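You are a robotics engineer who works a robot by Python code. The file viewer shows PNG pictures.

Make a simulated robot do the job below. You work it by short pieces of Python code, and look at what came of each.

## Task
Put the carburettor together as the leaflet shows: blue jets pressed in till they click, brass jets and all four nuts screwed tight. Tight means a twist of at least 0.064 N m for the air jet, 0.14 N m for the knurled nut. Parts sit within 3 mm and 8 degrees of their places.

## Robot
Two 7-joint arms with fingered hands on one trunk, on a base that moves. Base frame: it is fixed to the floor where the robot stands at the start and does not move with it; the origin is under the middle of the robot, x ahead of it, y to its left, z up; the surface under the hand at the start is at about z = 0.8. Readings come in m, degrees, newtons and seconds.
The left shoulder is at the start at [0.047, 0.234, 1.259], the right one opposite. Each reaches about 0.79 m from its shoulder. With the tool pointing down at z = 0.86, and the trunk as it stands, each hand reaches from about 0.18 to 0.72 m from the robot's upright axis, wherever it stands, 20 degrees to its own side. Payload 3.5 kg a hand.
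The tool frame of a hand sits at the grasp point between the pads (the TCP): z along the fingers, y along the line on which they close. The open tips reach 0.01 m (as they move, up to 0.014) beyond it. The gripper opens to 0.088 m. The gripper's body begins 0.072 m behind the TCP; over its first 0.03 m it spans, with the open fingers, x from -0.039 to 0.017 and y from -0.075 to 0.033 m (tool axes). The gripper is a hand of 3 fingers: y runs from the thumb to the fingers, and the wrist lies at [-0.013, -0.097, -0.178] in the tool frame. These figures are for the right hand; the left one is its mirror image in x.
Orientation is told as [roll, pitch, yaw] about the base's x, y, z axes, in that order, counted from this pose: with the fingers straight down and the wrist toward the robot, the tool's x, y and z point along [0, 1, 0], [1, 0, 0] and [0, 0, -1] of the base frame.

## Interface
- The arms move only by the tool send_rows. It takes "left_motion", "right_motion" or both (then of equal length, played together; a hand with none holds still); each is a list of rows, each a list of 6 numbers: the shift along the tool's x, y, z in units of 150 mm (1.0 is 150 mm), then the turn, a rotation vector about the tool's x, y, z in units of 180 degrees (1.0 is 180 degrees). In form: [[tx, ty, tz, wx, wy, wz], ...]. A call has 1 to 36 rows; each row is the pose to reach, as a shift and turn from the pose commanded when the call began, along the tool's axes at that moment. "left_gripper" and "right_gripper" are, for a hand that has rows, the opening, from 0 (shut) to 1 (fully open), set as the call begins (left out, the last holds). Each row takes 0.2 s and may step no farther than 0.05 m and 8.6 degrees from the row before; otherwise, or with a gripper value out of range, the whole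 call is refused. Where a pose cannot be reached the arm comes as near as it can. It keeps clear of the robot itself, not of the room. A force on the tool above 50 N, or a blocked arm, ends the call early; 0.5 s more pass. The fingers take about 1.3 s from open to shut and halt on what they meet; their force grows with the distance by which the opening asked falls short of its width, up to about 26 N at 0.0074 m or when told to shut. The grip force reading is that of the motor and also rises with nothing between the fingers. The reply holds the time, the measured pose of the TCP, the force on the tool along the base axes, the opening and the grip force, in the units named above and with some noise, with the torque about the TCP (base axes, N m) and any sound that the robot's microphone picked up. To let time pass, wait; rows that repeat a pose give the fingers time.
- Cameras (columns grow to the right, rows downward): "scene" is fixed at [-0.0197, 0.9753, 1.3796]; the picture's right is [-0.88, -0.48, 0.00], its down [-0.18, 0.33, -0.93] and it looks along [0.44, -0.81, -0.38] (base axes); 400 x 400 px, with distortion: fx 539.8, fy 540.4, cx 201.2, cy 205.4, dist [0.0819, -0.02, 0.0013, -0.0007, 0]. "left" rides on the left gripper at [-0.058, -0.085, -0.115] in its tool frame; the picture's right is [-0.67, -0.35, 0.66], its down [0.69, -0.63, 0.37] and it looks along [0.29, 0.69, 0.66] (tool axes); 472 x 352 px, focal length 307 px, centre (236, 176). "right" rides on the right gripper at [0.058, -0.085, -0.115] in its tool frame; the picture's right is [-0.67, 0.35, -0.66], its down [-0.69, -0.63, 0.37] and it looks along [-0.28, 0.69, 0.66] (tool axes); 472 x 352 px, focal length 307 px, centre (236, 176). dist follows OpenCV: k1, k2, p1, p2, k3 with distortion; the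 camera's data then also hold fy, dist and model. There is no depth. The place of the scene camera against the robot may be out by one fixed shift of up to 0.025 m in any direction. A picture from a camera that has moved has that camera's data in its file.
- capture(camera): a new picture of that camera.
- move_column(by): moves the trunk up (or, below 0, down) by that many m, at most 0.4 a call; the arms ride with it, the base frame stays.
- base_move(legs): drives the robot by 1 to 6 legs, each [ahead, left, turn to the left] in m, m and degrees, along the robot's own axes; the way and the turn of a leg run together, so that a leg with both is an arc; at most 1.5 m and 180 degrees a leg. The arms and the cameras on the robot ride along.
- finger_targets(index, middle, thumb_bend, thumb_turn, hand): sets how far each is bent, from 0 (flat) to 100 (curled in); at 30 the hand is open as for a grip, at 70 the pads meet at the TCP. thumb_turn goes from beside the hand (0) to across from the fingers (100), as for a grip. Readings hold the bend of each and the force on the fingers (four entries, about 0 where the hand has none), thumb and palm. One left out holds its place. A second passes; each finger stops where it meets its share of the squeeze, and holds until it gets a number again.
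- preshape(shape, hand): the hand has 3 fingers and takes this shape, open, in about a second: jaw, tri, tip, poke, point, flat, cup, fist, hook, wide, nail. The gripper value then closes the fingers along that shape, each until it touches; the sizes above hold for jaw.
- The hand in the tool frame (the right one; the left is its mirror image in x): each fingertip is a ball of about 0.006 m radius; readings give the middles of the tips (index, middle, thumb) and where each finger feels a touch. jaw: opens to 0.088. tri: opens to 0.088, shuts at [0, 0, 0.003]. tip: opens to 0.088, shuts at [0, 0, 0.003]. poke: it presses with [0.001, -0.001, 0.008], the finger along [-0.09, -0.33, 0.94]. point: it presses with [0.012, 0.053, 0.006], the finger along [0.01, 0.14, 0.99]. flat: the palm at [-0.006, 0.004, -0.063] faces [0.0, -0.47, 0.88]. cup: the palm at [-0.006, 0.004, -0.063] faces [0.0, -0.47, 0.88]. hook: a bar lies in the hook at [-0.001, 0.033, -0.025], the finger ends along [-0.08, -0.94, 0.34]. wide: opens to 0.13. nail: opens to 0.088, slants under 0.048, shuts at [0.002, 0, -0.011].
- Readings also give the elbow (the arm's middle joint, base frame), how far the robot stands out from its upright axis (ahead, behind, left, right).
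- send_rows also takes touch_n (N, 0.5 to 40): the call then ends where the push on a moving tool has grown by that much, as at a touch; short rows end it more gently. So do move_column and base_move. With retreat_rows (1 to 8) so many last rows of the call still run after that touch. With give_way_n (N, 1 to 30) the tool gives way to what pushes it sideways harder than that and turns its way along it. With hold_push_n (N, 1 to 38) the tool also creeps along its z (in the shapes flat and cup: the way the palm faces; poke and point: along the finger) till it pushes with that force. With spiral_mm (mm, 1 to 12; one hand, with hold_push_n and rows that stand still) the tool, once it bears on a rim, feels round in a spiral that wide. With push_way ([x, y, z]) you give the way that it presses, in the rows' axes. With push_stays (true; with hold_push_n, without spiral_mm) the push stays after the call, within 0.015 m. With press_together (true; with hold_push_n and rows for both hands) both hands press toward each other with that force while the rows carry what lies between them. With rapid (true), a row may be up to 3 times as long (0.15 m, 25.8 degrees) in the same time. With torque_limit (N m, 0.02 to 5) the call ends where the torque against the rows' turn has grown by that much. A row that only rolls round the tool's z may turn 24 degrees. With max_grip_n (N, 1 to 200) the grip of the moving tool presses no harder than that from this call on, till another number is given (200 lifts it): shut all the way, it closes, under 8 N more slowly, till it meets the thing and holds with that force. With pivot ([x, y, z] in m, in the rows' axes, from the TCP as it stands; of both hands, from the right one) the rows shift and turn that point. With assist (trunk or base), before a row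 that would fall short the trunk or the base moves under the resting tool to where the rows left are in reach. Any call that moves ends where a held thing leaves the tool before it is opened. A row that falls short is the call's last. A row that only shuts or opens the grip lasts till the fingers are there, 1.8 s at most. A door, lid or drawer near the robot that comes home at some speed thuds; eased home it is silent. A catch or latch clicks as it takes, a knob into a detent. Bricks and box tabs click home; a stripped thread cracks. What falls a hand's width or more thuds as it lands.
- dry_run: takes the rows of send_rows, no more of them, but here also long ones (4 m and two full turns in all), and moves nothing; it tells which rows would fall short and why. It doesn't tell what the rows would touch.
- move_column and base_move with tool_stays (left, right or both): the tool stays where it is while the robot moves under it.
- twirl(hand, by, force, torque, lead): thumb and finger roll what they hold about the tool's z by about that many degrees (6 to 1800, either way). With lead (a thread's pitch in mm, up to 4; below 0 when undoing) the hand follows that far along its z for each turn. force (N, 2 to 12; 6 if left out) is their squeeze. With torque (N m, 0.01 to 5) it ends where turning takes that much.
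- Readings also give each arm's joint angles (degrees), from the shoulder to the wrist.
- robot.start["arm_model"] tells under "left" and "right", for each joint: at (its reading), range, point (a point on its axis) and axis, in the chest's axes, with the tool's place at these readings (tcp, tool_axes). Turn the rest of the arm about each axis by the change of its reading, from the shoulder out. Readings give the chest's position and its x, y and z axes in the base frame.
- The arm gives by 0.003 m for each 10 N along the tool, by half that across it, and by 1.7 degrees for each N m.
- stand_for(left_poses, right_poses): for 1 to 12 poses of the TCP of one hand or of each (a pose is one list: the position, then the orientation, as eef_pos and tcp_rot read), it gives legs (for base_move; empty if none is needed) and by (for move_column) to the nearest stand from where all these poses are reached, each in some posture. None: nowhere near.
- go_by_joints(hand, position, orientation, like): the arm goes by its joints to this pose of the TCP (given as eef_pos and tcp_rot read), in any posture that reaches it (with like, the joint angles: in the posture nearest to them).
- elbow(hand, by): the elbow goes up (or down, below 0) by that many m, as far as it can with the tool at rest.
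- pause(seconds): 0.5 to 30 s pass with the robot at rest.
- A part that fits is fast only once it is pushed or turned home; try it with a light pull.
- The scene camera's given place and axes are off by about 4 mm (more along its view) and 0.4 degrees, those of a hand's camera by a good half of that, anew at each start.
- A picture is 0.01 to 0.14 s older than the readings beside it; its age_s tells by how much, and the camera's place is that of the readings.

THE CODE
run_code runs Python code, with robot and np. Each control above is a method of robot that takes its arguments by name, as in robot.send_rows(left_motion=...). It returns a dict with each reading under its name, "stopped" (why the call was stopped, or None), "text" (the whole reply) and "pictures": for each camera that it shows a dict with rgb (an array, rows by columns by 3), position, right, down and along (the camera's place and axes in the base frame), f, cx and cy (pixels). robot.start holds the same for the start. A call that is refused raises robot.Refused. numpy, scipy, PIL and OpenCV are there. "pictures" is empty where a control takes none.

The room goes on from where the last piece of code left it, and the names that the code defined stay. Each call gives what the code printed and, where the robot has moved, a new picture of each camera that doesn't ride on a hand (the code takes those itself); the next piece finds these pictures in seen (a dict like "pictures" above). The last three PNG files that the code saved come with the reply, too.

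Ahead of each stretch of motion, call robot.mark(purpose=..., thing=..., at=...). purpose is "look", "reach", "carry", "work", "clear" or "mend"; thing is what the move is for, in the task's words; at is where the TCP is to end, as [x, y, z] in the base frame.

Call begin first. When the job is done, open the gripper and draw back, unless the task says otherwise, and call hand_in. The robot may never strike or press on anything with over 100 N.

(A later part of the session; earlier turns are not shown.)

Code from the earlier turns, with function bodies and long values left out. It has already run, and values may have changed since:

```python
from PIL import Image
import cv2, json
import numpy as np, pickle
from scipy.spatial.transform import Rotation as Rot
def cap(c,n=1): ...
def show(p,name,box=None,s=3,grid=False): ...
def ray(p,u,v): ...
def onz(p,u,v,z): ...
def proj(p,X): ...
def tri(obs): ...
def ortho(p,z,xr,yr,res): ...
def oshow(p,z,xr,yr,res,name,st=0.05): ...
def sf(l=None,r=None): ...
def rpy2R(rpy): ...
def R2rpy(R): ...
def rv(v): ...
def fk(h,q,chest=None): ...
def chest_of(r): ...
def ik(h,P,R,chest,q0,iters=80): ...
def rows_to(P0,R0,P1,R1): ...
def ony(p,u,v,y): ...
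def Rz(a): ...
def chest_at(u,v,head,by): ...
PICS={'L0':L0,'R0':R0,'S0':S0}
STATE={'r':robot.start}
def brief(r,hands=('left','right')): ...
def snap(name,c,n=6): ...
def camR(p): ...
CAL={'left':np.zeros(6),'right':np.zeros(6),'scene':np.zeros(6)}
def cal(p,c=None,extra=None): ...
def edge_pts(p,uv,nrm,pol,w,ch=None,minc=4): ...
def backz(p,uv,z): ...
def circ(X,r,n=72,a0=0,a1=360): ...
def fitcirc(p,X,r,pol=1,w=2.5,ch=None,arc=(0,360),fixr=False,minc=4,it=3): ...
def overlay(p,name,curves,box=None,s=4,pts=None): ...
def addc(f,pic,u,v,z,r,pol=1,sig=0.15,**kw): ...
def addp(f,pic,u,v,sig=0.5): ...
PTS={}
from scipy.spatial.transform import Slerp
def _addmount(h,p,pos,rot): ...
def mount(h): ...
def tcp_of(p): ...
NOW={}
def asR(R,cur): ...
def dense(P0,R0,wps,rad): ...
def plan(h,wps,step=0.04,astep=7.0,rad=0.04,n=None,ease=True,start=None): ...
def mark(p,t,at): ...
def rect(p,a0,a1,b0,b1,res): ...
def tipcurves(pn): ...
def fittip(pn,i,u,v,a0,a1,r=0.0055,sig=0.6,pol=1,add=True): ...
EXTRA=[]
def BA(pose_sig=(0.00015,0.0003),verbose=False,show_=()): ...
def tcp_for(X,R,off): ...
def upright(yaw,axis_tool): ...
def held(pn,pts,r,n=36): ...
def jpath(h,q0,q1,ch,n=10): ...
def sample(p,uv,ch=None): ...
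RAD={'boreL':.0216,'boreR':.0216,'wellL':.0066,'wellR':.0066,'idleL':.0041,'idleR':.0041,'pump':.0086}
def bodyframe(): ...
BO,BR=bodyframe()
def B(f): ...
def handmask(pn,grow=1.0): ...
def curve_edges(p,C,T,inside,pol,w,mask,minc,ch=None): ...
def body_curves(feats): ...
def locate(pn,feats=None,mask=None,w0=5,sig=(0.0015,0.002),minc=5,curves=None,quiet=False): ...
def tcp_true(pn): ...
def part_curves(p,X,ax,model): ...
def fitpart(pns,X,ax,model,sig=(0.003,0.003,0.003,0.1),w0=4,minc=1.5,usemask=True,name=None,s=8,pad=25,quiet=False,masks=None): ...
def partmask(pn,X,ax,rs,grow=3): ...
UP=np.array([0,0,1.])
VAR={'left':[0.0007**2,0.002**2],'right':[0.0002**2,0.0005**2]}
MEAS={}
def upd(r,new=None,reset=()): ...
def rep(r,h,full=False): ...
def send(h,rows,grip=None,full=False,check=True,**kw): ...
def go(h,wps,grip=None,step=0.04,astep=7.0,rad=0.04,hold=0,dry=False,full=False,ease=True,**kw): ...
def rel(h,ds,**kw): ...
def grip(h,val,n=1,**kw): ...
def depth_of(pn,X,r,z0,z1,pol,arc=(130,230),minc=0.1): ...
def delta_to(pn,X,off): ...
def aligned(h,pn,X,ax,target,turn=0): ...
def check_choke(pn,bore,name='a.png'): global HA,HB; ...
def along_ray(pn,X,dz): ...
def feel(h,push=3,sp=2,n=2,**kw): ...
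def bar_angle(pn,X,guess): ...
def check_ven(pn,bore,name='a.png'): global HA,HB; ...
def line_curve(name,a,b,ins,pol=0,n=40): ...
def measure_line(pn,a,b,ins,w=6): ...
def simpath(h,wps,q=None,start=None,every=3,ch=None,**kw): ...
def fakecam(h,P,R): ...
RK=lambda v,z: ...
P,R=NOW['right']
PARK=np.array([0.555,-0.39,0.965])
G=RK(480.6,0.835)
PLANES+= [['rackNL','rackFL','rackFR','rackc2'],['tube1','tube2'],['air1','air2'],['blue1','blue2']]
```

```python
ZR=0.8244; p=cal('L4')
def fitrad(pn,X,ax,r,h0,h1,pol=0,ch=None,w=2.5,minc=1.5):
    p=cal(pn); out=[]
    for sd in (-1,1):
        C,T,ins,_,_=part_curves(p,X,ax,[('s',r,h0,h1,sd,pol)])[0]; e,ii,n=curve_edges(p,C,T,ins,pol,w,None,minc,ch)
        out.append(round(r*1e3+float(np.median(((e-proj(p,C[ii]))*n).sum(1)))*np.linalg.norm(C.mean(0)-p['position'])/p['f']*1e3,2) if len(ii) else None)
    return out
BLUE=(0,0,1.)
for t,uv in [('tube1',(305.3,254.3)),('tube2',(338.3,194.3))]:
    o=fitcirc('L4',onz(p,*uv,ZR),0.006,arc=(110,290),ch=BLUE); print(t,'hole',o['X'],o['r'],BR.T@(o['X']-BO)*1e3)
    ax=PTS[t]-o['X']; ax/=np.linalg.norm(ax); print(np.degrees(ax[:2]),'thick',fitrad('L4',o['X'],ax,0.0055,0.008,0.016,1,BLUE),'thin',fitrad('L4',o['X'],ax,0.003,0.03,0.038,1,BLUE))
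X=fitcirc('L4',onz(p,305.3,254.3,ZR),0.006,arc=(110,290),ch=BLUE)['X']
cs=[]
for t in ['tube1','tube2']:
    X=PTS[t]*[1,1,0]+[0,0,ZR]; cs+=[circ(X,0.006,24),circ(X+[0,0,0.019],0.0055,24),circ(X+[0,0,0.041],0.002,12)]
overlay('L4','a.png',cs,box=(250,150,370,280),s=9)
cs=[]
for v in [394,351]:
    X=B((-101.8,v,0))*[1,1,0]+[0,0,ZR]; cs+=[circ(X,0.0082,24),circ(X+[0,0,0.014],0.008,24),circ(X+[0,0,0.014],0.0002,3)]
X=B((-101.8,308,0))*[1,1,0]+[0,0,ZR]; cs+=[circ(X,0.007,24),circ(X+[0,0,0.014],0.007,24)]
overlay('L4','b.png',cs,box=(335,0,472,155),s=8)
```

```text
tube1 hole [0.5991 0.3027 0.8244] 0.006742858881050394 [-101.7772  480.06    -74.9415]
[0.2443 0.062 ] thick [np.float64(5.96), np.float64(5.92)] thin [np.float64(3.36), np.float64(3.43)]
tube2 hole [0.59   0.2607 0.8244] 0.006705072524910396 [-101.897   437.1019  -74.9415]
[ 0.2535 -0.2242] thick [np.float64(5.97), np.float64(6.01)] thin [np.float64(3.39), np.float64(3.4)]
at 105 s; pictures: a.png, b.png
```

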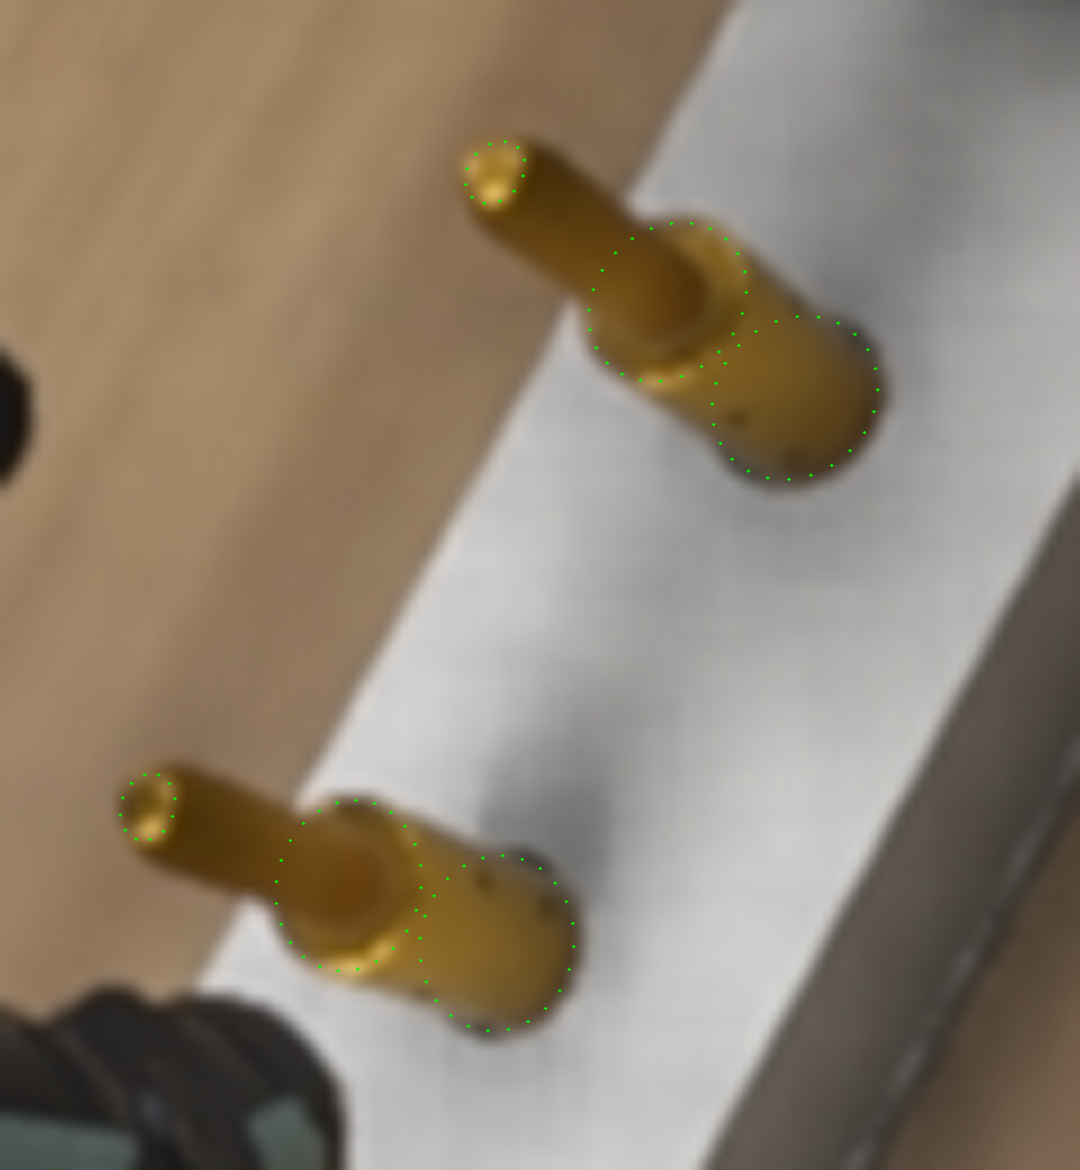

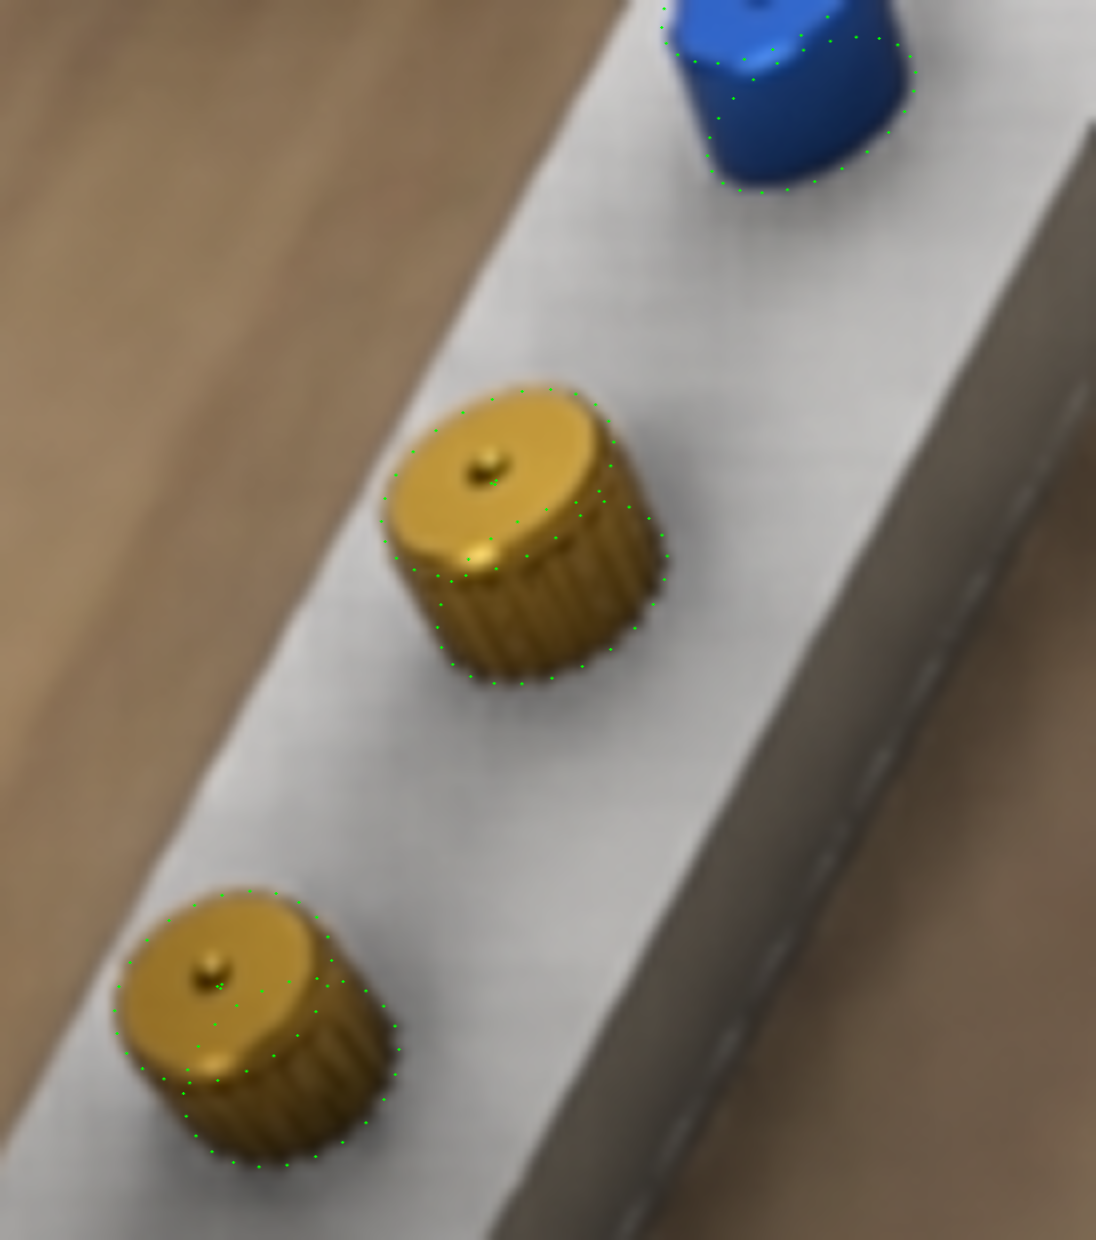

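```python
Xg=PTS['tube1']*[1,1,0]+[0,0,ZR+0.014]
for yaw in [-35,-25,-15]:
    G=tcp_for(Xg,yaw,[0.0015,0,0.003]); print(yaw)
    q,s=simpath('left',[(G+[0,0,0.02],yaw),(G,yaw)],step=0.015,every=2)
    q,s=simpath('left',[(G+[0,0,0.13],yaw),(B('wellR')+[0,0,0.08],-35)],q,s,every=4)
    go('left',[(G+[0,0,0.02],yaw),(G,yaw),(G+[0,0,0.13],yaw),(B('wellR')+[0,0,0.08],-35)],dry=True,rad=0.001,step=0.03)
```

```text
-35
0 [0.598 0.303 0.878] [  69.  116. -100.  106.  156.  -25.  -58.] 0.0 elb [0.3  0.38 1.23]
2 [0.598 0.302 0.853] [  70.  113. -105.  104.  161.  -21.  -65.] 0.0 elb [0.31 0.38 1.23]
4 [0.598 0.302 0.841] [ 108.  111. -144.  102.  161.  -20.  -68.] 0.001 elb [0.32 0.38 1.22]
0 [0.598 0.302 0.856] [ 108.  114. -141.  103.  152.  -23.  -59.] 0.0 elb [0.31 0.38 1.22]
4 [0.598 0.247 0.972] [ 104.  125. -111.  117.  124.  -45.  -11.] 0.0 elb [0.26 0.38 1.22]
8 [0.596 0.092 0.975] [ 103.  108. -103.  134.   89.  -45.   43.] 0.0 elb [0.34 0.37 1.24]
12 [ 0.594 -0.064  0.977] [107.  77. -98. 133.  77. -60.  86.] 0.0 elb [0.47 0.27 1.25]
16 [ 0.593 -0.208  0.979] [112.  48. -95. 117.  81. -68. 100.] 0.0 elb [0.53 0.13 1.25]
17 [ 0.592 -0.218  0.979] [112.  46. -95. 115.  82. -68. 101.] 0.0 elb [0.53 0.12 1.25]
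25 every row is in reach
-25
0 [0.598 0.303 0.878] [ 68. 116. -99. 106. 154. -23. -54.] 0.0 elb [0.3  0.38 1.24]
2 [0.599 0.301 0.854] [ 63. 114. -98. 109. 142. -12. -43.] 0.0 elb [0.31 0.38 1.23]
4 [0.599 0.301 0.841] [  63.  112. -100.  108.  145.  -10.  -48.] 0.0 elb [0.32 0.38 1.22]
0 [0.599 0.301 0.856] [ 63. 114. -97. 109. 142. -12. -42.] 0.0 elb [0.31 0.38 1.23]
4 [0.598 0.247 0.972] [ 58. 126. -72. 121. 123. -30.  -4.] 0.0 elb [0.27 0.37 1.28]
8 [0.596 0.092 0.975] [ 55. 107. -50. 135.  88. -52.  55.] 0.0 elb [0.35 0.37 1.22]
12 [ 0.594 -0.064  0.977] [ 71.  71. -55. 133.  85. -88.  86.] 0.0 elb [0.48 0.28 1.14]
16 [ 0.593 -0.208  0.979] [ 84.  43. -63. 116.  84. -98.  97.] 0.0 elb [0.55 0.14 1.12]
17 [ 0.592 -0.218  0.979] [ 85.  41. -63. 115.  84. -98.  97.] 0.0 elb [0.55 0.13 1.12]
26 every row is in reach
-15
0 [0.598 0.303 0.88 ] [ 68. 116. -99. 107. 153. -23. -53.] 0.0 elb [0.3  0.38 1.24]
2 [0.599 0.302 0.866] [ 52. 116. -86. 112. 118. -10. -13.] 0.0 elb [0.3  0.38 1.24]
4 [0.599 0.301 0.845] [ 44. 113. -80. 112.  77.  -7.  29.] 0.0 elb [0.31 0.38 1.23]
5 [0.599 0.301 0.841] [ 44. 113. -81. 111.  74.  -7.  32.] 0.0 elb [0.32 0.38 1.23]
0 [0.599 0.301 0.856] [ 44. 115. -79. 113.  84.  -8.  23.] 0.0 elb [0.31 0.38 1.24]
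4 [0.598 0.247 0.972] [ 50. 127. -65. 124. 107. -27.  19.] 0.0 elb [0.27 0.36 1.29]
8 [0.596 0.092 0.975] [ 51. 105. -46. 136.  84. -57.  66.] 0.0 elb [0.35 0.37 1.22]
12 [ 0.594 -0.064  0.977] [ 70.  69. -52. 133.  85. -93.  91.] 0.0 elb [0.49 0.28 1.13]
16 [ 0.593 -0.208  0.979] [  82.   42.  -61.  116.   84. -101.   97.] 0.0 elb [0.55 0.14 1.11]
17 [ 0.592 -0.218  0.979] [  83.   40.  -61.  114.   84. -101.   96.] 0.0 elb [0.55 0.13 1.11]
27 every row is in reach
at 105 s; pictures: scene
```

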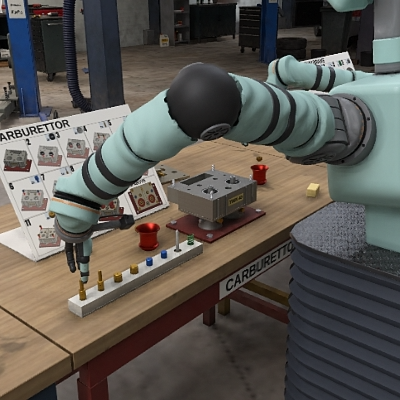

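```python
def cmd_for(h,pn,X,yaw,off):
    """commanded pose that puts tool point off at X (as seen in pn), tool upright at this yaw"""
    Pt,Rt=tcp_true(pn); Pc,Rc=NOW[h]; Rw=asR(yaw,Rt)
    return Pc+(np.array(X)-Rw@np.array(off)-Pt),Rw@Rt.T@Rc
G,Rg=cmd_for('left','L4',Xg,-26,[0.0015,0,0.003]); print(G,R2rpy(Rg))
mark('reach','brass emulsion tube',G)
r=go('left',[(G+[0,0,0.025],Rg),(G,Rg)],step=0.015,astep=4,rad=0.008,hold=1,full=True)
snap('L5','left',8)
RV={'tube1':480,'tube2':437,'air1':394,'air2':351,'blue1':308,'blue2':265,'pist':222,'spring':179}
def RKP(n,h=0): return B((-101.8,RV[n],0))*[1,1,0]+[0,0,ZR+h]
ZB=(ZR-BO[2])*1e3
def rack_curves(pn,present):
    p=cal(pn); out=[line_curve('rn',(-121.9,165,ZB),(-121.9,497,ZB),(1,0,0),-1,120),line_curve('rf',(-81.9,165,ZB),(-81.9,497,ZB),(-1,0,0),-1,120),line_curve('rl',(-119,500,ZB),(-85,500,ZB),(0,-1,0),-1,15),line_curve('rr',(-119,160,ZB),(-85,160,ZB),(0,1,0),-1,15)]
    for n in RV:
        if n.startswith('tube'): mo=[('c',0.0067,0,-70,70,1)] if n in present else [('c',0.0067,0,0,350,1)]
        elif n.startswith('air'): mo=[('c',0.008,0,-70,70,1),('s',0.008,0.002,0.012,1,1),('s',0.008,0.002,0.012,-1,1)] if n in present else []
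        elif n.startswith('blue'): mo=[('c',0.0065,0,-70,70,1),('s',0.0065,0.002,0.011,1,1),('s',0.0065,0.002,0.011,-1,1)] if n in present else []
        else: mo=[]
        out+=[(n,)+c[:4] for c in part_curves(p,RKP(n),UP,mo)]
    return out
INRACK=set(RV)
def locrack(pn,quiet=True,mask=None):
    locate(pn,curves=rack_curves(pn,INRACK),w0=5,quiet=quiet,mask=mask); P,R=tcp_true(pn); print(pn,'true-cmd',np.round((P-NOW['left'][0])*1e3,1),np.round(R2rpy(R),2)); return P,R
P,R=locrack('L5',False); print('tube in tool',R.T@(RKP('tube1',0.014)-P))
overlay('L5','a.png',[c[1] for c in rack_curves('L5',INRACK)],s=3,pts=PICS['L5']['edges'])
```

```text
[0.5988 0.3015 0.8414] [ -0.0101   0.0382 -25.9922]
t 106.1 stop None | left cmd [0.5988 0.3016 0.8428] rpy [ -0.   0. -26.] meas-cmd [-0.1  0.1  2.4] F [0.1, 0.1, -0.5] M [0.02, -0.01, -0.02] open 0.0353 gf 0.0 ff [0.0, 0.0, 0.1, 0.0, 0.1, 0.0]
   q [  64.  113. -101.  107.  151.  -12.  -53.] elbow [0.3104, 0.3768, 1.2287] tips [[-0.0048, 0.0237, 0.0036], [0.0087, 0.0229, 0.0039], [0.0003, -0.0241, 0.0015]] bend [54.0, 54.0, 54.0, 100.0]
L5 cam adj mm [-1.28  0.68  1.64] deg [-0.05  0.12  0.12] {'rn': (50, 0.03), 'rf': (47, 0.06), 'tube1': (14, 0.14), 'tube2': (14, 0.24), 'air1': (12, 0.09), 'air2': (12, 0.06)}
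L5 true-cmd [-0.9 -0.4  3.3] [ -0.22   0.18 -25.82]
tube in tool [0.0019 0.0004 0.0078]
at 106 s; pictures: scene, a.png
```

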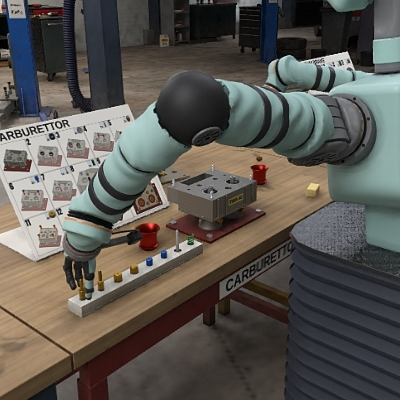

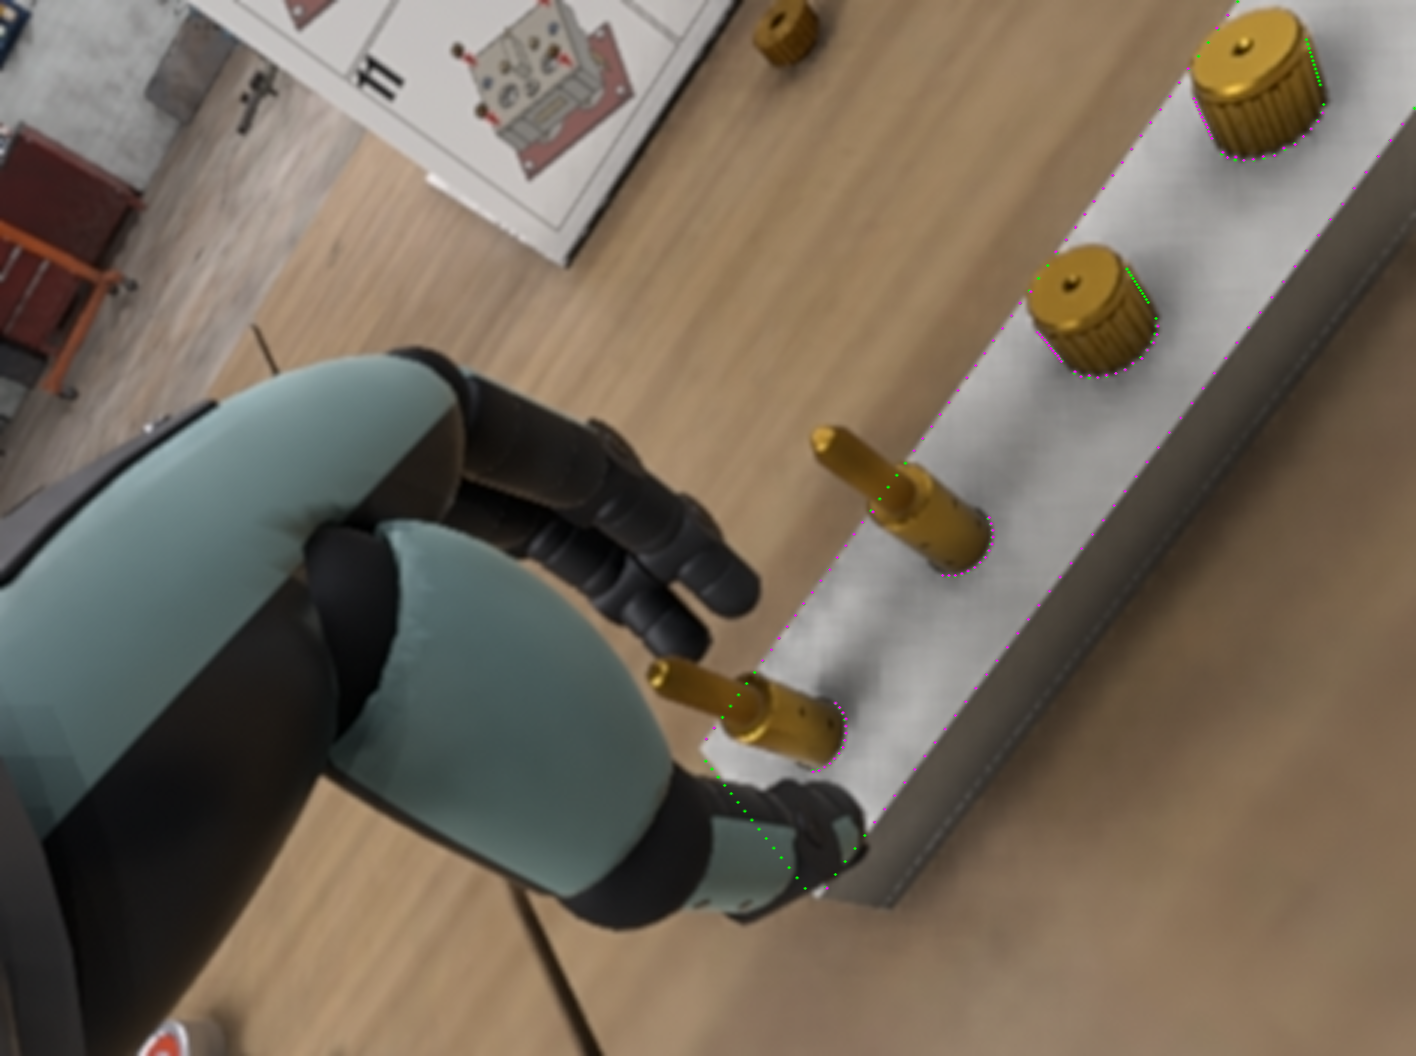

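```python
_plan=plan
def upd(r,new=None,reset=()):
    STATE['r']=r
    for h in ['left','right']:
        moved=h in reset or (new and h in new)
        if not moved: continue
        p=robot.capture(camera=h)['pictures'][h]; p['cam']=h
        Pc,Rc=tcp_of(p); Rr=rpy2R(r[h+'_tcp_rot'])
        Pm=(Pc+np.array(r[h+'_eef_pos']))/2; Rm=Rot.from_matrix([Rc,Rr]).mean().as_matrix(); MEAS[h]=(Pm,Rm)
        if h in reset: NOW[h]=(Pm,Rm); VAR[h]=[0.0006**2,0.002**2]; continue
        P,R=new[h]; d=np.linalg.norm(P-NOW[h][0]); vp,vr=VAR[h]; vp+=0.0001**2+d*d*vr; vr+=0.0003**2
        if np.linalg.norm(Pm-P)>0.004: print('   !! off command by',np.round(Pm-P,4))
        elif np.linalg.norm(r[h+'_contact_force'])<2.5 and d>0.001:
            k=vp/(vp+0.0012**2); P=P+k*(Pm-P); vp*=1-k
            k=vr/(vr+0.003**2); R=rv(k*Rot.from_matrix(Rm@R.T).as_rotvec())@R; vr*=1-k
        NOW[h]=(P,R); VAR[h]=[vp,vr]
    return r
NOW['left']=(tcp_true('L5')[0],NOW['left'][1])
d=delta_to('L5',RKP('tube1',0.014),[0.0015,0,0.003]); print(d)
mark('reach','brass emulsion tube',NOW['left'][0]+d)
r=rel('left',d,step=0.005)
r=grip('left',0,max_grip_n=10)
snap('L6','left',8); P,R=locrack('L6'); print('tube in tool',R.T@(RKP('tube1',0.014)-P))
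overlay('L6','a.png',tipcurves('L6'),box=(190,180,320,300),s=8)
```

```text
[ 0.0005  0.0002 -0.0048]
t 106.7 stop None | left cmd [0.5985 0.3012 0.8411] rpy [ -0.1   0.  -25.9] meas-cmd [ 0.3 -0.3 -1.9] F [0.5, 0.1, -0.1] M [0.0, 0.02, -0.03] open 0.0353 gf 0.0 ff [0.0, 0.1, 0.0, 0.0, 0.0, 0.0]
t 108.6 stop None | left cmd [0.5985 0.3012 0.8411] rpy [ -0.1   0.  -25.9] meas-cmd [ 0.1 -0.4 -1.7] F [-0.3, 0.4, 0.7] M [-0.02, 0.03, 0.0] open 0.004 gf 7.1 ff [2.3, 2.9, 0.1, 0.0, 5.4, 0.0]
   q [  64.  112. -102.  107.  152.  -11.  -55.] elbow [0.3138, 0.3731, 1.2262] tips [[-0.0049, 0.0078, 0.003], [0.0093, 0.007, 0.0041], [0.0, -0.0092, 0.0026]] bend [68.0, 69.0, 67.0, 100.0]
   > left_mean force: [-0.02, 0.03, -0.11]
   > left_touch: [[-0.0029, 0.0049, 0.0029], [0.0052, 0.0048, 0.0038], [0.0001, -0.005, 0.0029]]
L6 true-cmd [-0.  -0.5 -0.5] [ -0.14   0.22 -25.84]
tube in tool [ 0.002  -0.0002  0.0021]
at 109 s; pictures: scene, a.png
```

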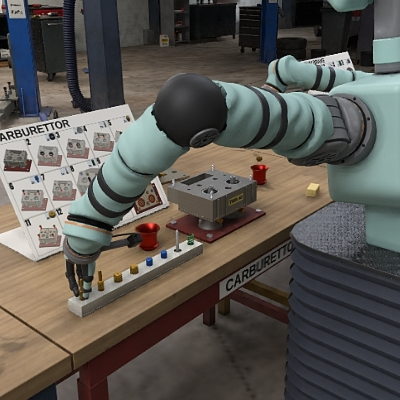

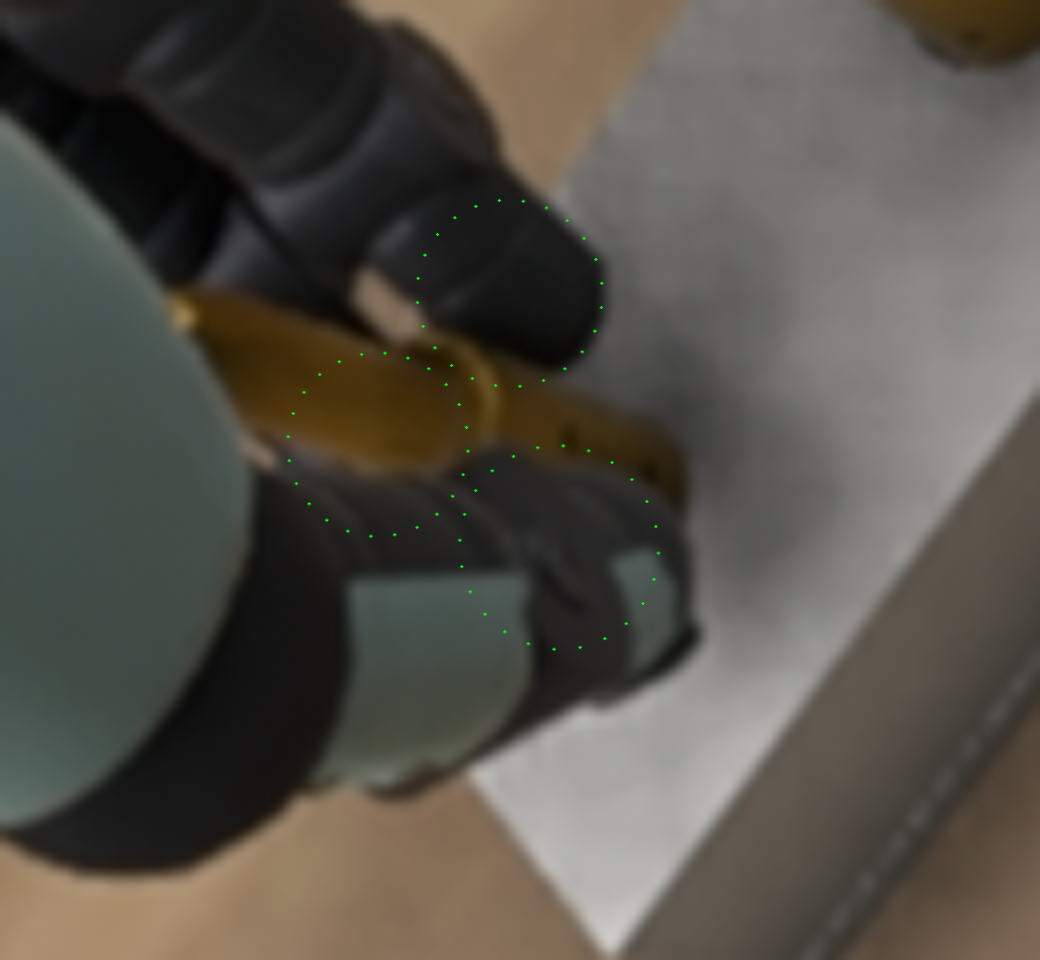

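```python
HT=np.array([0.0015,0,0.0021])  # tool point of the tube 14 mm over the rack
P,R=NOW['left']; T=tcp_for(B('wellR')+[0,0,0.046],-35,HT)
mark('carry','brass emulsion tube',T-[0,0,0.03])
rows=plan('left',[(P+[0,0,0.03],R)],step=0.012,ease=False)
P1=(P+[0,0,0.03],R); rr=plan('left',[(P+[0,0,0.14],R),(T+[0,0,0.035],-35),(T,-35)],rad=[0.05,0.02],start=P1)
def chain(P0,R0,segs):
    """segs: list of (waypoints, plan kwargs); rows of one call"""
    rows=[];s=(P0,R0)
    for wps,kw in segs:
        for w in plan(None,wps,start=s,**kw):
            w=np.array(w); Pn,Rn=s[0]+s[1]@w[:3]*0.15,s[1]@rv(w[3:]*np.pi); rows.append([float(x) for x in rows_to(P0,R0,Pn,Rn)])
        s=(Pn,Rn)
    return rows
def speedplan(h,wps,steps,astep=7.0,rad=0.04,acc=0.012,start=None):
    """rows along a rounded path; steps: top step per leg (m a row); smooth start and stop"""
    P0,R0=NOW[h] if start is None else start
    Q,RR=dense(P0,R0,wps,rad); n=len(wps); dl=np.linalg.norm(np.diff(Q,axis=0),axis=1); da=np.degrees((RR[:-1].inv()*RR[1:]).magnitude())
    ds=np.maximum(dl,da/astep*0.04)+1e-9; vm=np.repeat(np.broadcast_to(steps,(n,)),200).astype(float); v=np.r_[0.001,np.minimum(vm[:-1],vm[1:]),0.0005]
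    for i in range(len(ds)): v[i+1]=min(v[i+1],np.sqrt(v[i]**2+2*1.3*acc*ds[i]))
    for i in range(len(ds)-1,-1,-1): v[i]=min(v[i],np.sqrt(v[i+1]**2+2*(acc if v[i+1]>0.012 else 0.5*acc)*ds[i]))
    t=np.r_[0,np.cumsum(2*ds/(v[:-1]+v[1:]))]; N=int(np.ceil(t[-1])); idx=np.arange(len(t)); f=np.interp(np.arange(1,N+1)/N*t[-1],t,idx)
    Pn=np.stack([np.interp(f,idx,Q[:,i]) for i in range(3)],-1); Rn=Slerp(idx,RR)(np.clip(f,0,idx[-1])).as_matrix()
    return [[float(x) for x in rows_to(P0,R0,Pn[i],Rn[i])] for i in range(N)]
def move(h,wps,steps=0.045,rad=0.04,astep=7.0,grip=None,full=False,hold=0,**kw):
    rows=speedplan(h,wps,steps,astep,rad); rows+=[rows[-1]]*hold
    return send(h,rows,grip,full,**kw)
r=move('left',[(P+[0,0,0.028],R),(P+[0,0,0.14],R),(T+[0,0,0.035],-35),(T,-35)],steps=[0.012,0.045,0.045,0.02],rad=[0,0.05,0.02],full=True)
snap('L7','left',8); snap('R29','right',8)
show(PICS['L7'],'a.png',s=3); show(PICS['R29'],'b.png',(110,0,310,150),6)
```

```text
t 113.9 stop None | left cmd [ 0.5915 -0.2193  0.9468] rpy [  0.   0. -35.] meas-cmd [-0.2  0.4 -1.1] F [0.7, 0.3, -1.2] M [0.02, -0.01, -0.02] open 0.0023 gf 7.3 ff [4.5, 4.9, 0.0, 0.0, 6.6, 0.1]
   q [ 86.  43. -70. 116.  78. -92.  98.] elbow [0.5461, 0.1342, 1.1256] tips [[-0.0046, 0.0067, 0.0032], [0.0088, 0.0063, 0.004], [0.0, -0.0092, 0.0026]] bend [69.0, 70.0, 68.0, 100.0]
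   > left_touch: [[-0.0041, 0.0038, 0.0032], [0.0072, 0.004, 0.0046], [-0.0002, -0.0057, 0.0032]]
at 114 s; pictures: scene, a.png, b.png
```

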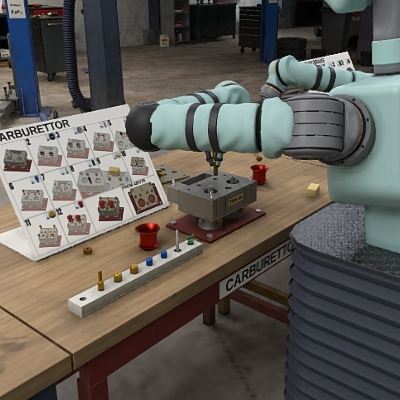

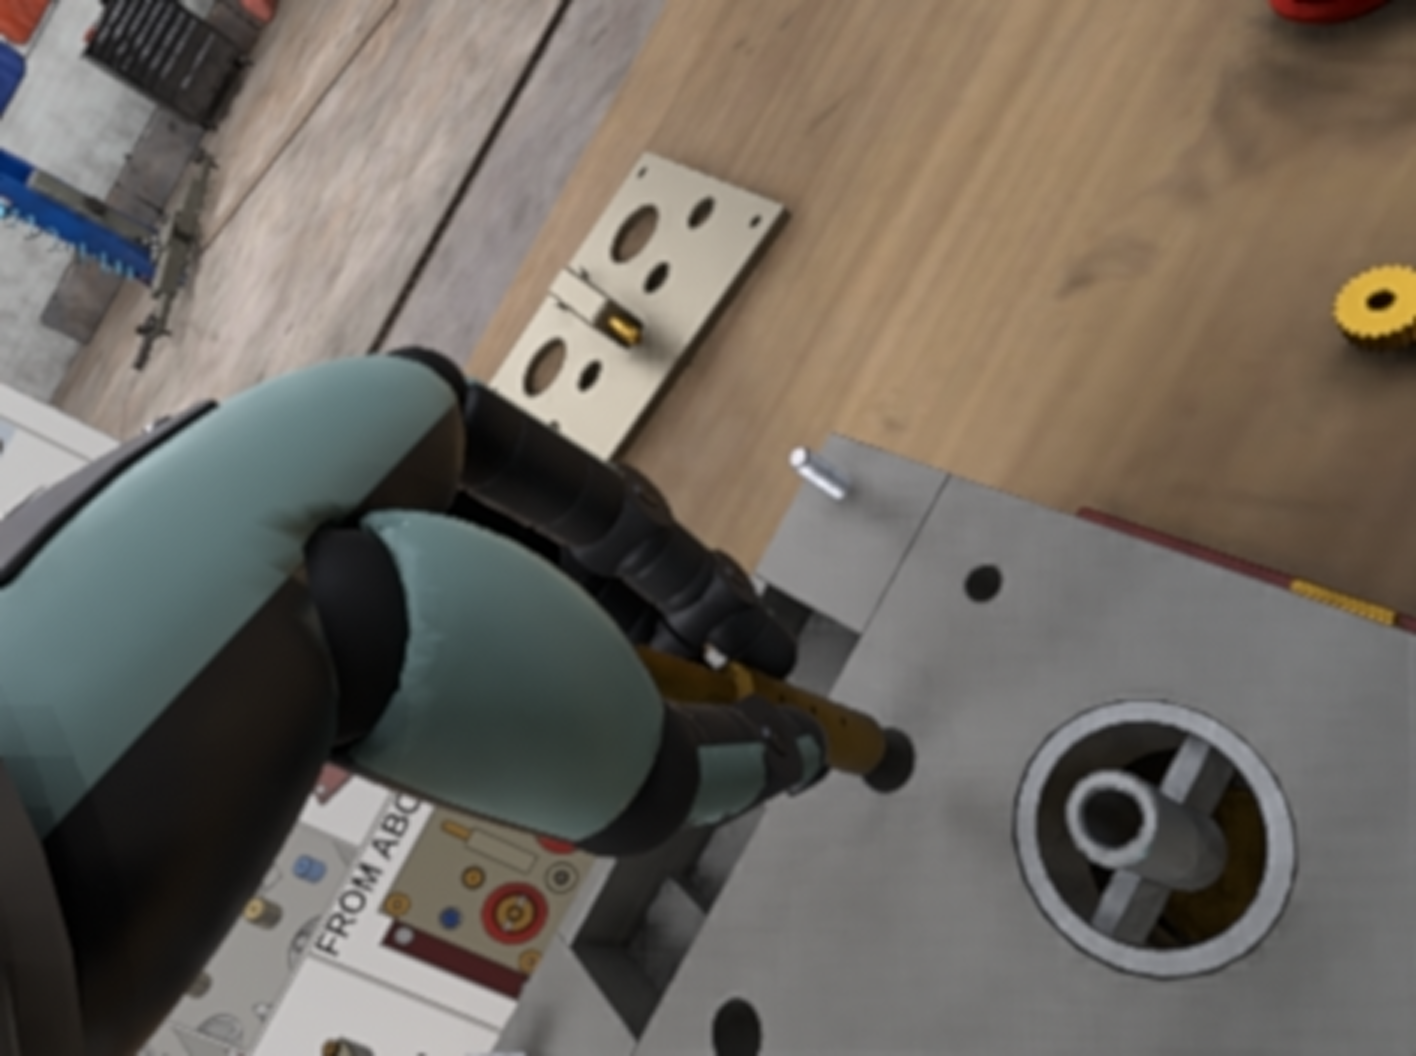

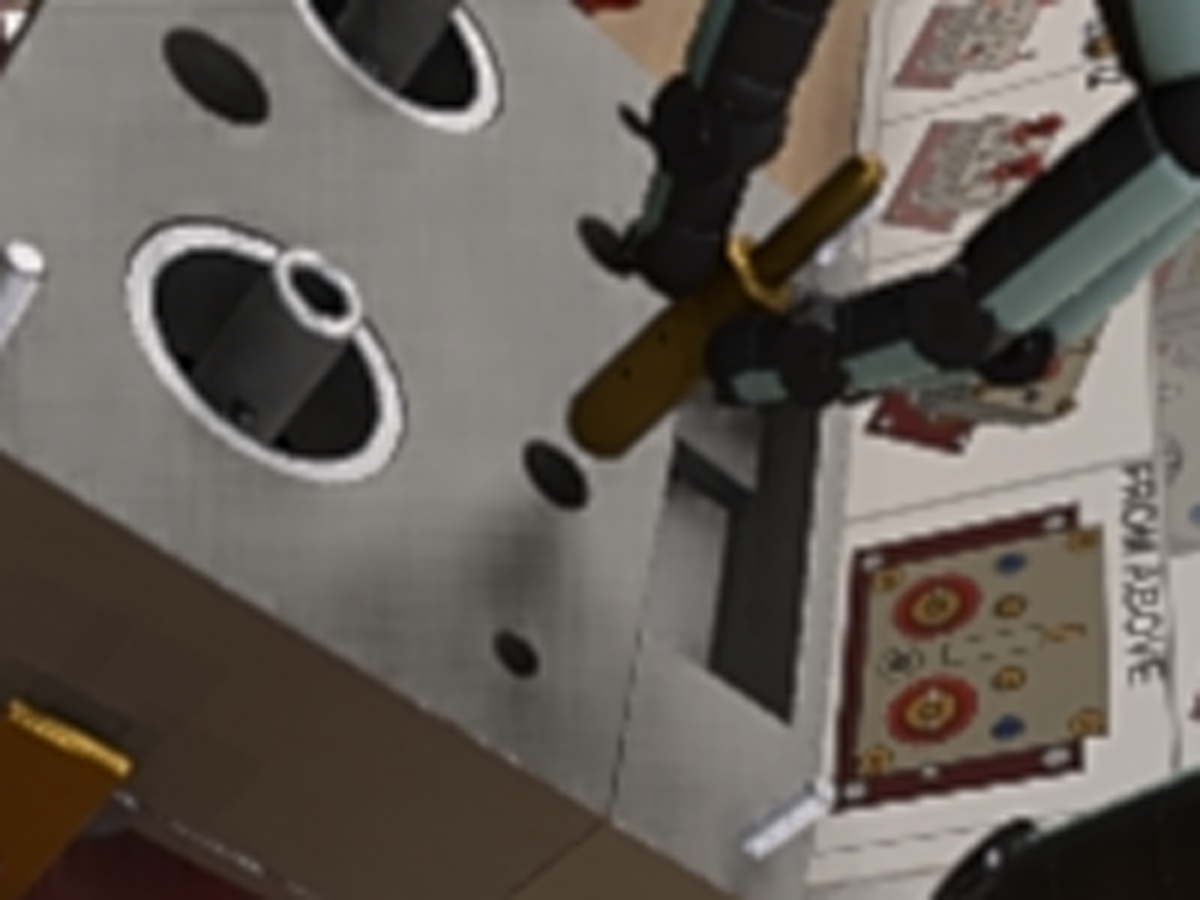

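```python
BF=['wellL','wellR','idleL','idleR','pump','edges','chamber']
def lefthand_mask(pn):
    """left hand as seen by the right camera: dark or teal pixels round its fingertips"""
    p=cal(pn); P,R=NOW['left']; m=np.zeros(p['rgb'].shape[:2],np.uint8); tips=np.array(STATE['r']['left_fingertips'])
    for t,b in zip(tips,[(-0.012,0.03,-0.06),(0.012,0.03,-0.06),(0,-0.045,-0.06)]):
        uv=proj(p,P+np.array([t,b])@R.T); cv2.line(m,tuple(np.round(uv[0]).astype(int).tolist()),tuple(np.round(uv[1]).astype(int).tolist()),255,19)
    return m>0
def loc2(ln,rn,X,rs,feats=BF,quiet=True):
    locate(ln,feats=feats,mask=partmask(ln,X,UP,rs,5),quiet=quiet); locate(rn,feats=feats,mask=partmask(rn,X,UP,rs,3)|lefthand_mask(rn),quiet=quiet)
    P,R=tcp_true(ln); print('true-cmd',np.round((P-NOW['left'][0])*1e3,1),np.round(R2rpy(R),2)); return P,R
P,R=tcp_of(PICS['L7']); X=P+R@(HT+[0,0,0.033])
P,R=loc2('L7','R29',X,[(0.006,0),(0.006,0.06)],quiet=False)
TUBE_L=[('s',0.006,0.002,0.026,-1,1,BLUE),('s',0.006,0.002,0.026,1,1,BLUE),('c',0.006,0,-80,80,0,(1,0,-1))]
TUBE_R=[('s',0.006,0.002,0.016,-1,1,BLUE),('s',0.006,0.002,0.016,1,1,BLUE),('c',0.006,0,-80,80,1,BLUE),('s',0.0034,0.047,0.057,-1,1,BLUE),('s',0.0034,0.047,0.057,1,1,BLUE)]
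X,ax=fitpart(['L7','R29'],P+R@(HT+[0,0,0.033]),UP,[TUBE_L,TUBE_R],sig=(0.003,0.003,0.005,0.1),name='a.png',w0=5,s=8,pad=12)
print('to well',(X-B('wellR'))*1e3,'in tool',R.T@(X-P),R.T@ax)
```

```text
L7 cam adj mm [-0.87 -0.76 -0.24] deg [ 0.05  0.   -0.  ] {'wellL': (19, 0.08), 'wellR': (12, 0.08), 'idleR': (30, 0.08), 'right': (31, 0.37), 'far': (6, 0.14), 'chn': (17, 0.06), 'chL': (12, 0.06), 'chR': (12, 0.07)}
R29 cam adj mm [-0.78  1.34  2.07] deg [-0.11 -0.03  0.02] {'wellL': (24, 0.07), 'wellR': (26, 0.07), 'idleL': (23, 0.08), 'idleR': (30, 0.08), 'pump': (30, 0.09), 'left': (5, 0.14), 'right': (40, 0.16), 'near': (17, 0.13), 'far': (10, 0.93), 'chn': (10, 0.18), 'chf': (22, 0.2), 'chR': (11, 0.05)}
true-cmd [-0.2 -0.4 -1.5] [  0.1    0.04 -34.76]
part [ 0.5909 -0.2194  0.9125] tilt [2.65 1.06] sd [0.09 0.07 0.17] [0.31 0.24] [(5, 0.07), (27, 0.04), (16, 0.0), (17, 0.01), (17, 0.1), (10, -0.07), (12, 0.01), (12, -0.01)]
to well [-1.5508 -0.9899 13.1738] in tool [ 0.0001 -0.0005  0.0328] [ 0.0432  0.0268 -0.9987]
at 114 s; pictures: a.png
```

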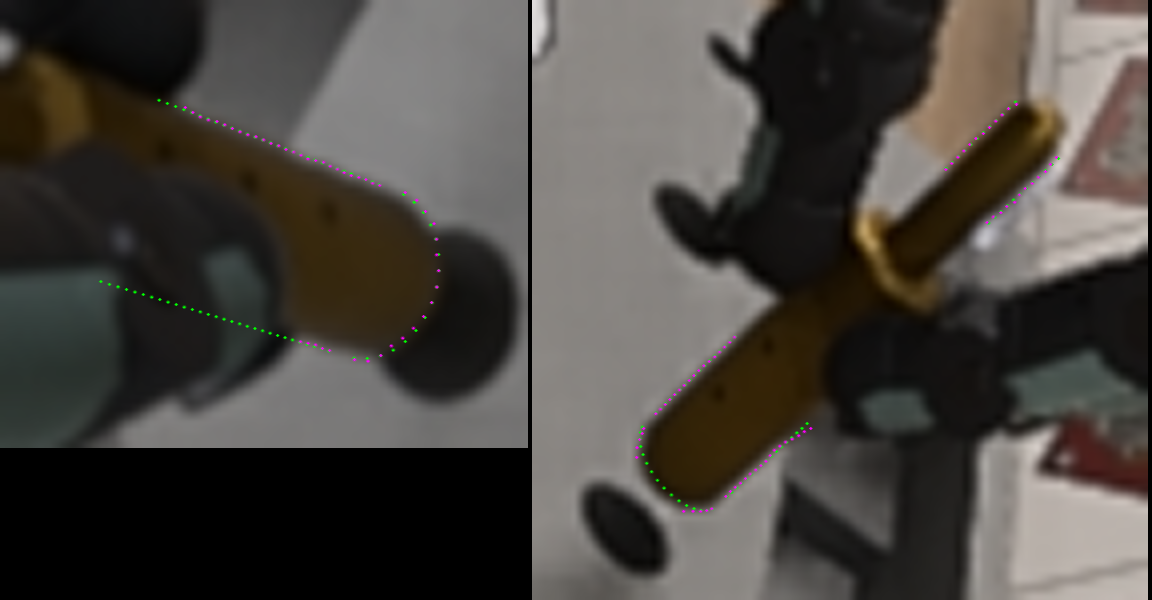

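```python
HB=R.T@(X-P); HA=R.T@ax; CNT={'n':30}
def stereo(tgt,models,rs,name='a.png',feats=BF,w0=3.5,sig=(0.002,0.002,0.002,0.06),**kw):
    global HB,HA,LN
    CNT['n']+=1; ln,rn=f"L{CNT['n']}",f"R{CNT['n']}"; snap(ln,'left',6); snap(rn,'right',6); LN=ln
    P,R=tcp_of(PICS[ln]); P,R=loc2(ln,rn,P+R@HB,rs,feats)
    X,ax=fitpart([ln,rn],P+R@HB,R@HA,models,sig=sig,name=name,w0=w0,s=8,pad=16,**kw); HB=R.T@(X-P); HA=R.T@ax
    print(ln,'to target',np.round((X-tgt)*1e3,2),'in tool',np.round(HB*1e3,1),np.round(np.degrees(HA[:2]),1)); return X,ax
P1,R1=aligned('left','L7',X,ax,B('wellR')+[0,0,0.004]); print(P1-NOW['left'][0],R2rpy(R1))
mark('carry','brass emulsion tube',P1-[0,0,0.024])
r=move('left',[(P1+[0,0,0.003],R1),(P1,R1)],steps=0.006,rad=0.001)
TRS=[(0.006,0),(0.006,0.06)]
X,ax=stereo(B('wellR'),[TUBE_L,TUBE_R],TRS)
```

```text
[ 0.      0.0004 -0.0092] [  2.3916  -1.568  -34.9865]
t 115.0 stop None | left cmd [ 0.5919 -0.2185  0.9373] rpy [  2.4  -1.5 -35. ] meas-cmd [ 0.9  1.2 -0.6] F [0.7, 0.0, -1.1] M [-0.01, 0.04, 0.02] open 0.0023 gf 7.0 ff [4.5, 4.9, 0.0, 0.0, 6.7, 0.0]
   > left_touch: [[-0.0029, 0.0048, 0.0027], [0.0075, 0.004, 0.0041], [0.0007, -0.0053, 0.0028]]
true-cmd [-0.2  0.5  0.2] [  2.33  -1.25 -34.81]
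part [ 0.5928 -0.2169  0.9046] tilt [ 0.13 -0.47] sd [0.09 0.08 0.17] [0.36 0.26] [(5, 0.32), (27, -0.01), (13, -0.02), (17, 0.04), (17, 0.05), (8, 0.04), (12, -0.02), (12, 0.03)]
L31 to target [0.37 1.51 5.26] in tool [ 0.2 -0.3 33. ] [2.  1.6]
at 115 s; pictures: scene, a.png
```

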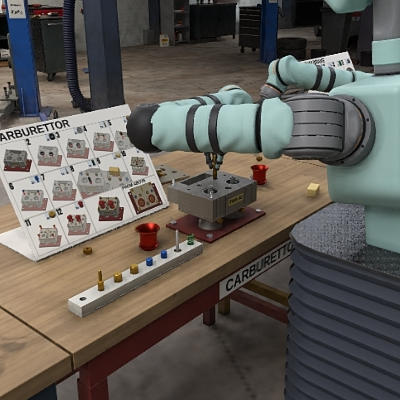

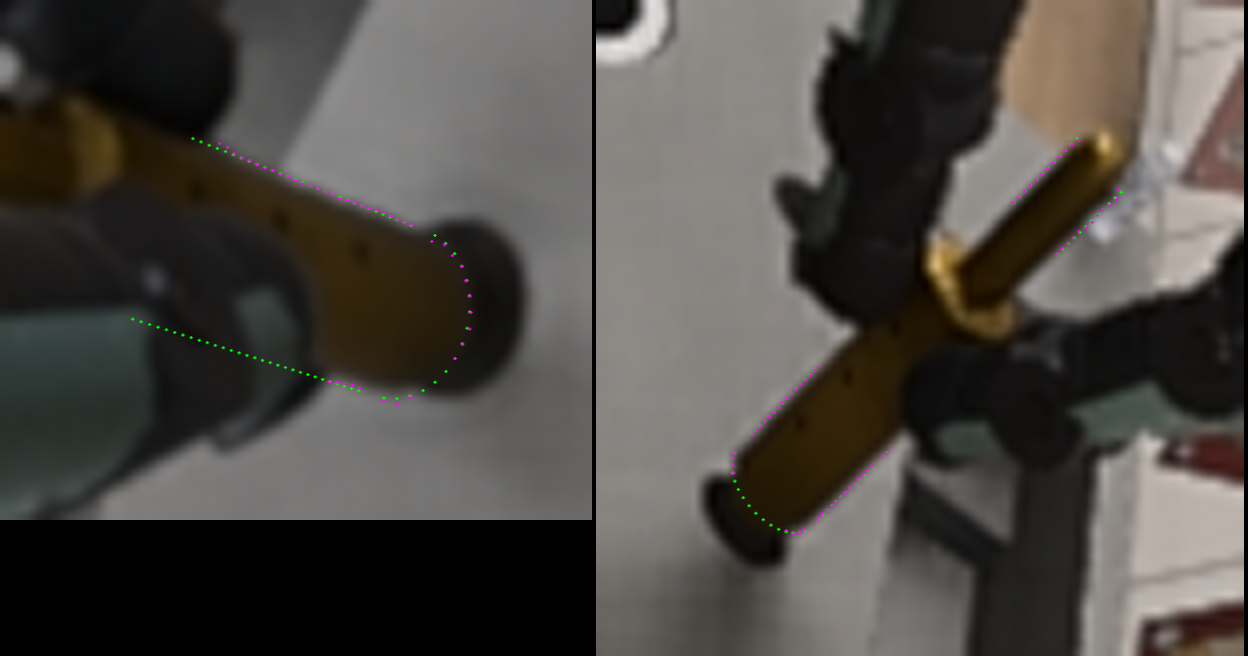

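```python
P1,R1=aligned('left',LN,X,None,B('wellR')+[0,0,0.003])
mark('carry','brass emulsion tube',P1-[0,0,0.024])
r=move('left',[(P1,R1),(P1-[0,0,0.0235],R1)],steps=[0.003,0.005],rad=0.0005,touch_n=4)
snap('Lx','left',2); snap('Rx','right',2)
def duo(name='a.png',lb=(200,180,340,300),rb=(150,10,290,130),s=5):
    a=overlay(cap_('left'),None,[],box=lb,s=s); b=overlay(cap_('right'),None,[],box=rb,s=s); H=max(a.shape[0],b.shape[0])
    Image.fromarray(np.hstack([np.pad(i,((0,H-i.shape[0]),(0,4),(0,0))) for i in (a,b)])).save(name)
def cap_(c): return snap('tmp'+c,c,4)
duo()
```

```text
t 116.7 stop None | left cmd [ 0.5918 -0.2201  0.9115] rpy [  2.3  -1.5 -35. ] meas-cmd [ 1.1 -0.3 -0.4] F [-0.4, 0.4, -0.2] M [0.04, 0.02, -0.01] open 0.0023 gf 6.8 ff [4.6, 4.8, 0.0, 0.0, 6.9, 0.1]
   > left_touch: [[-0.0029, 0.0032, 0.0031], [0.0079, 0.0033, 0.0036], [0.0003, -0.0054, 0.0028]]
at 117 s; pictures: scene, a.png
```

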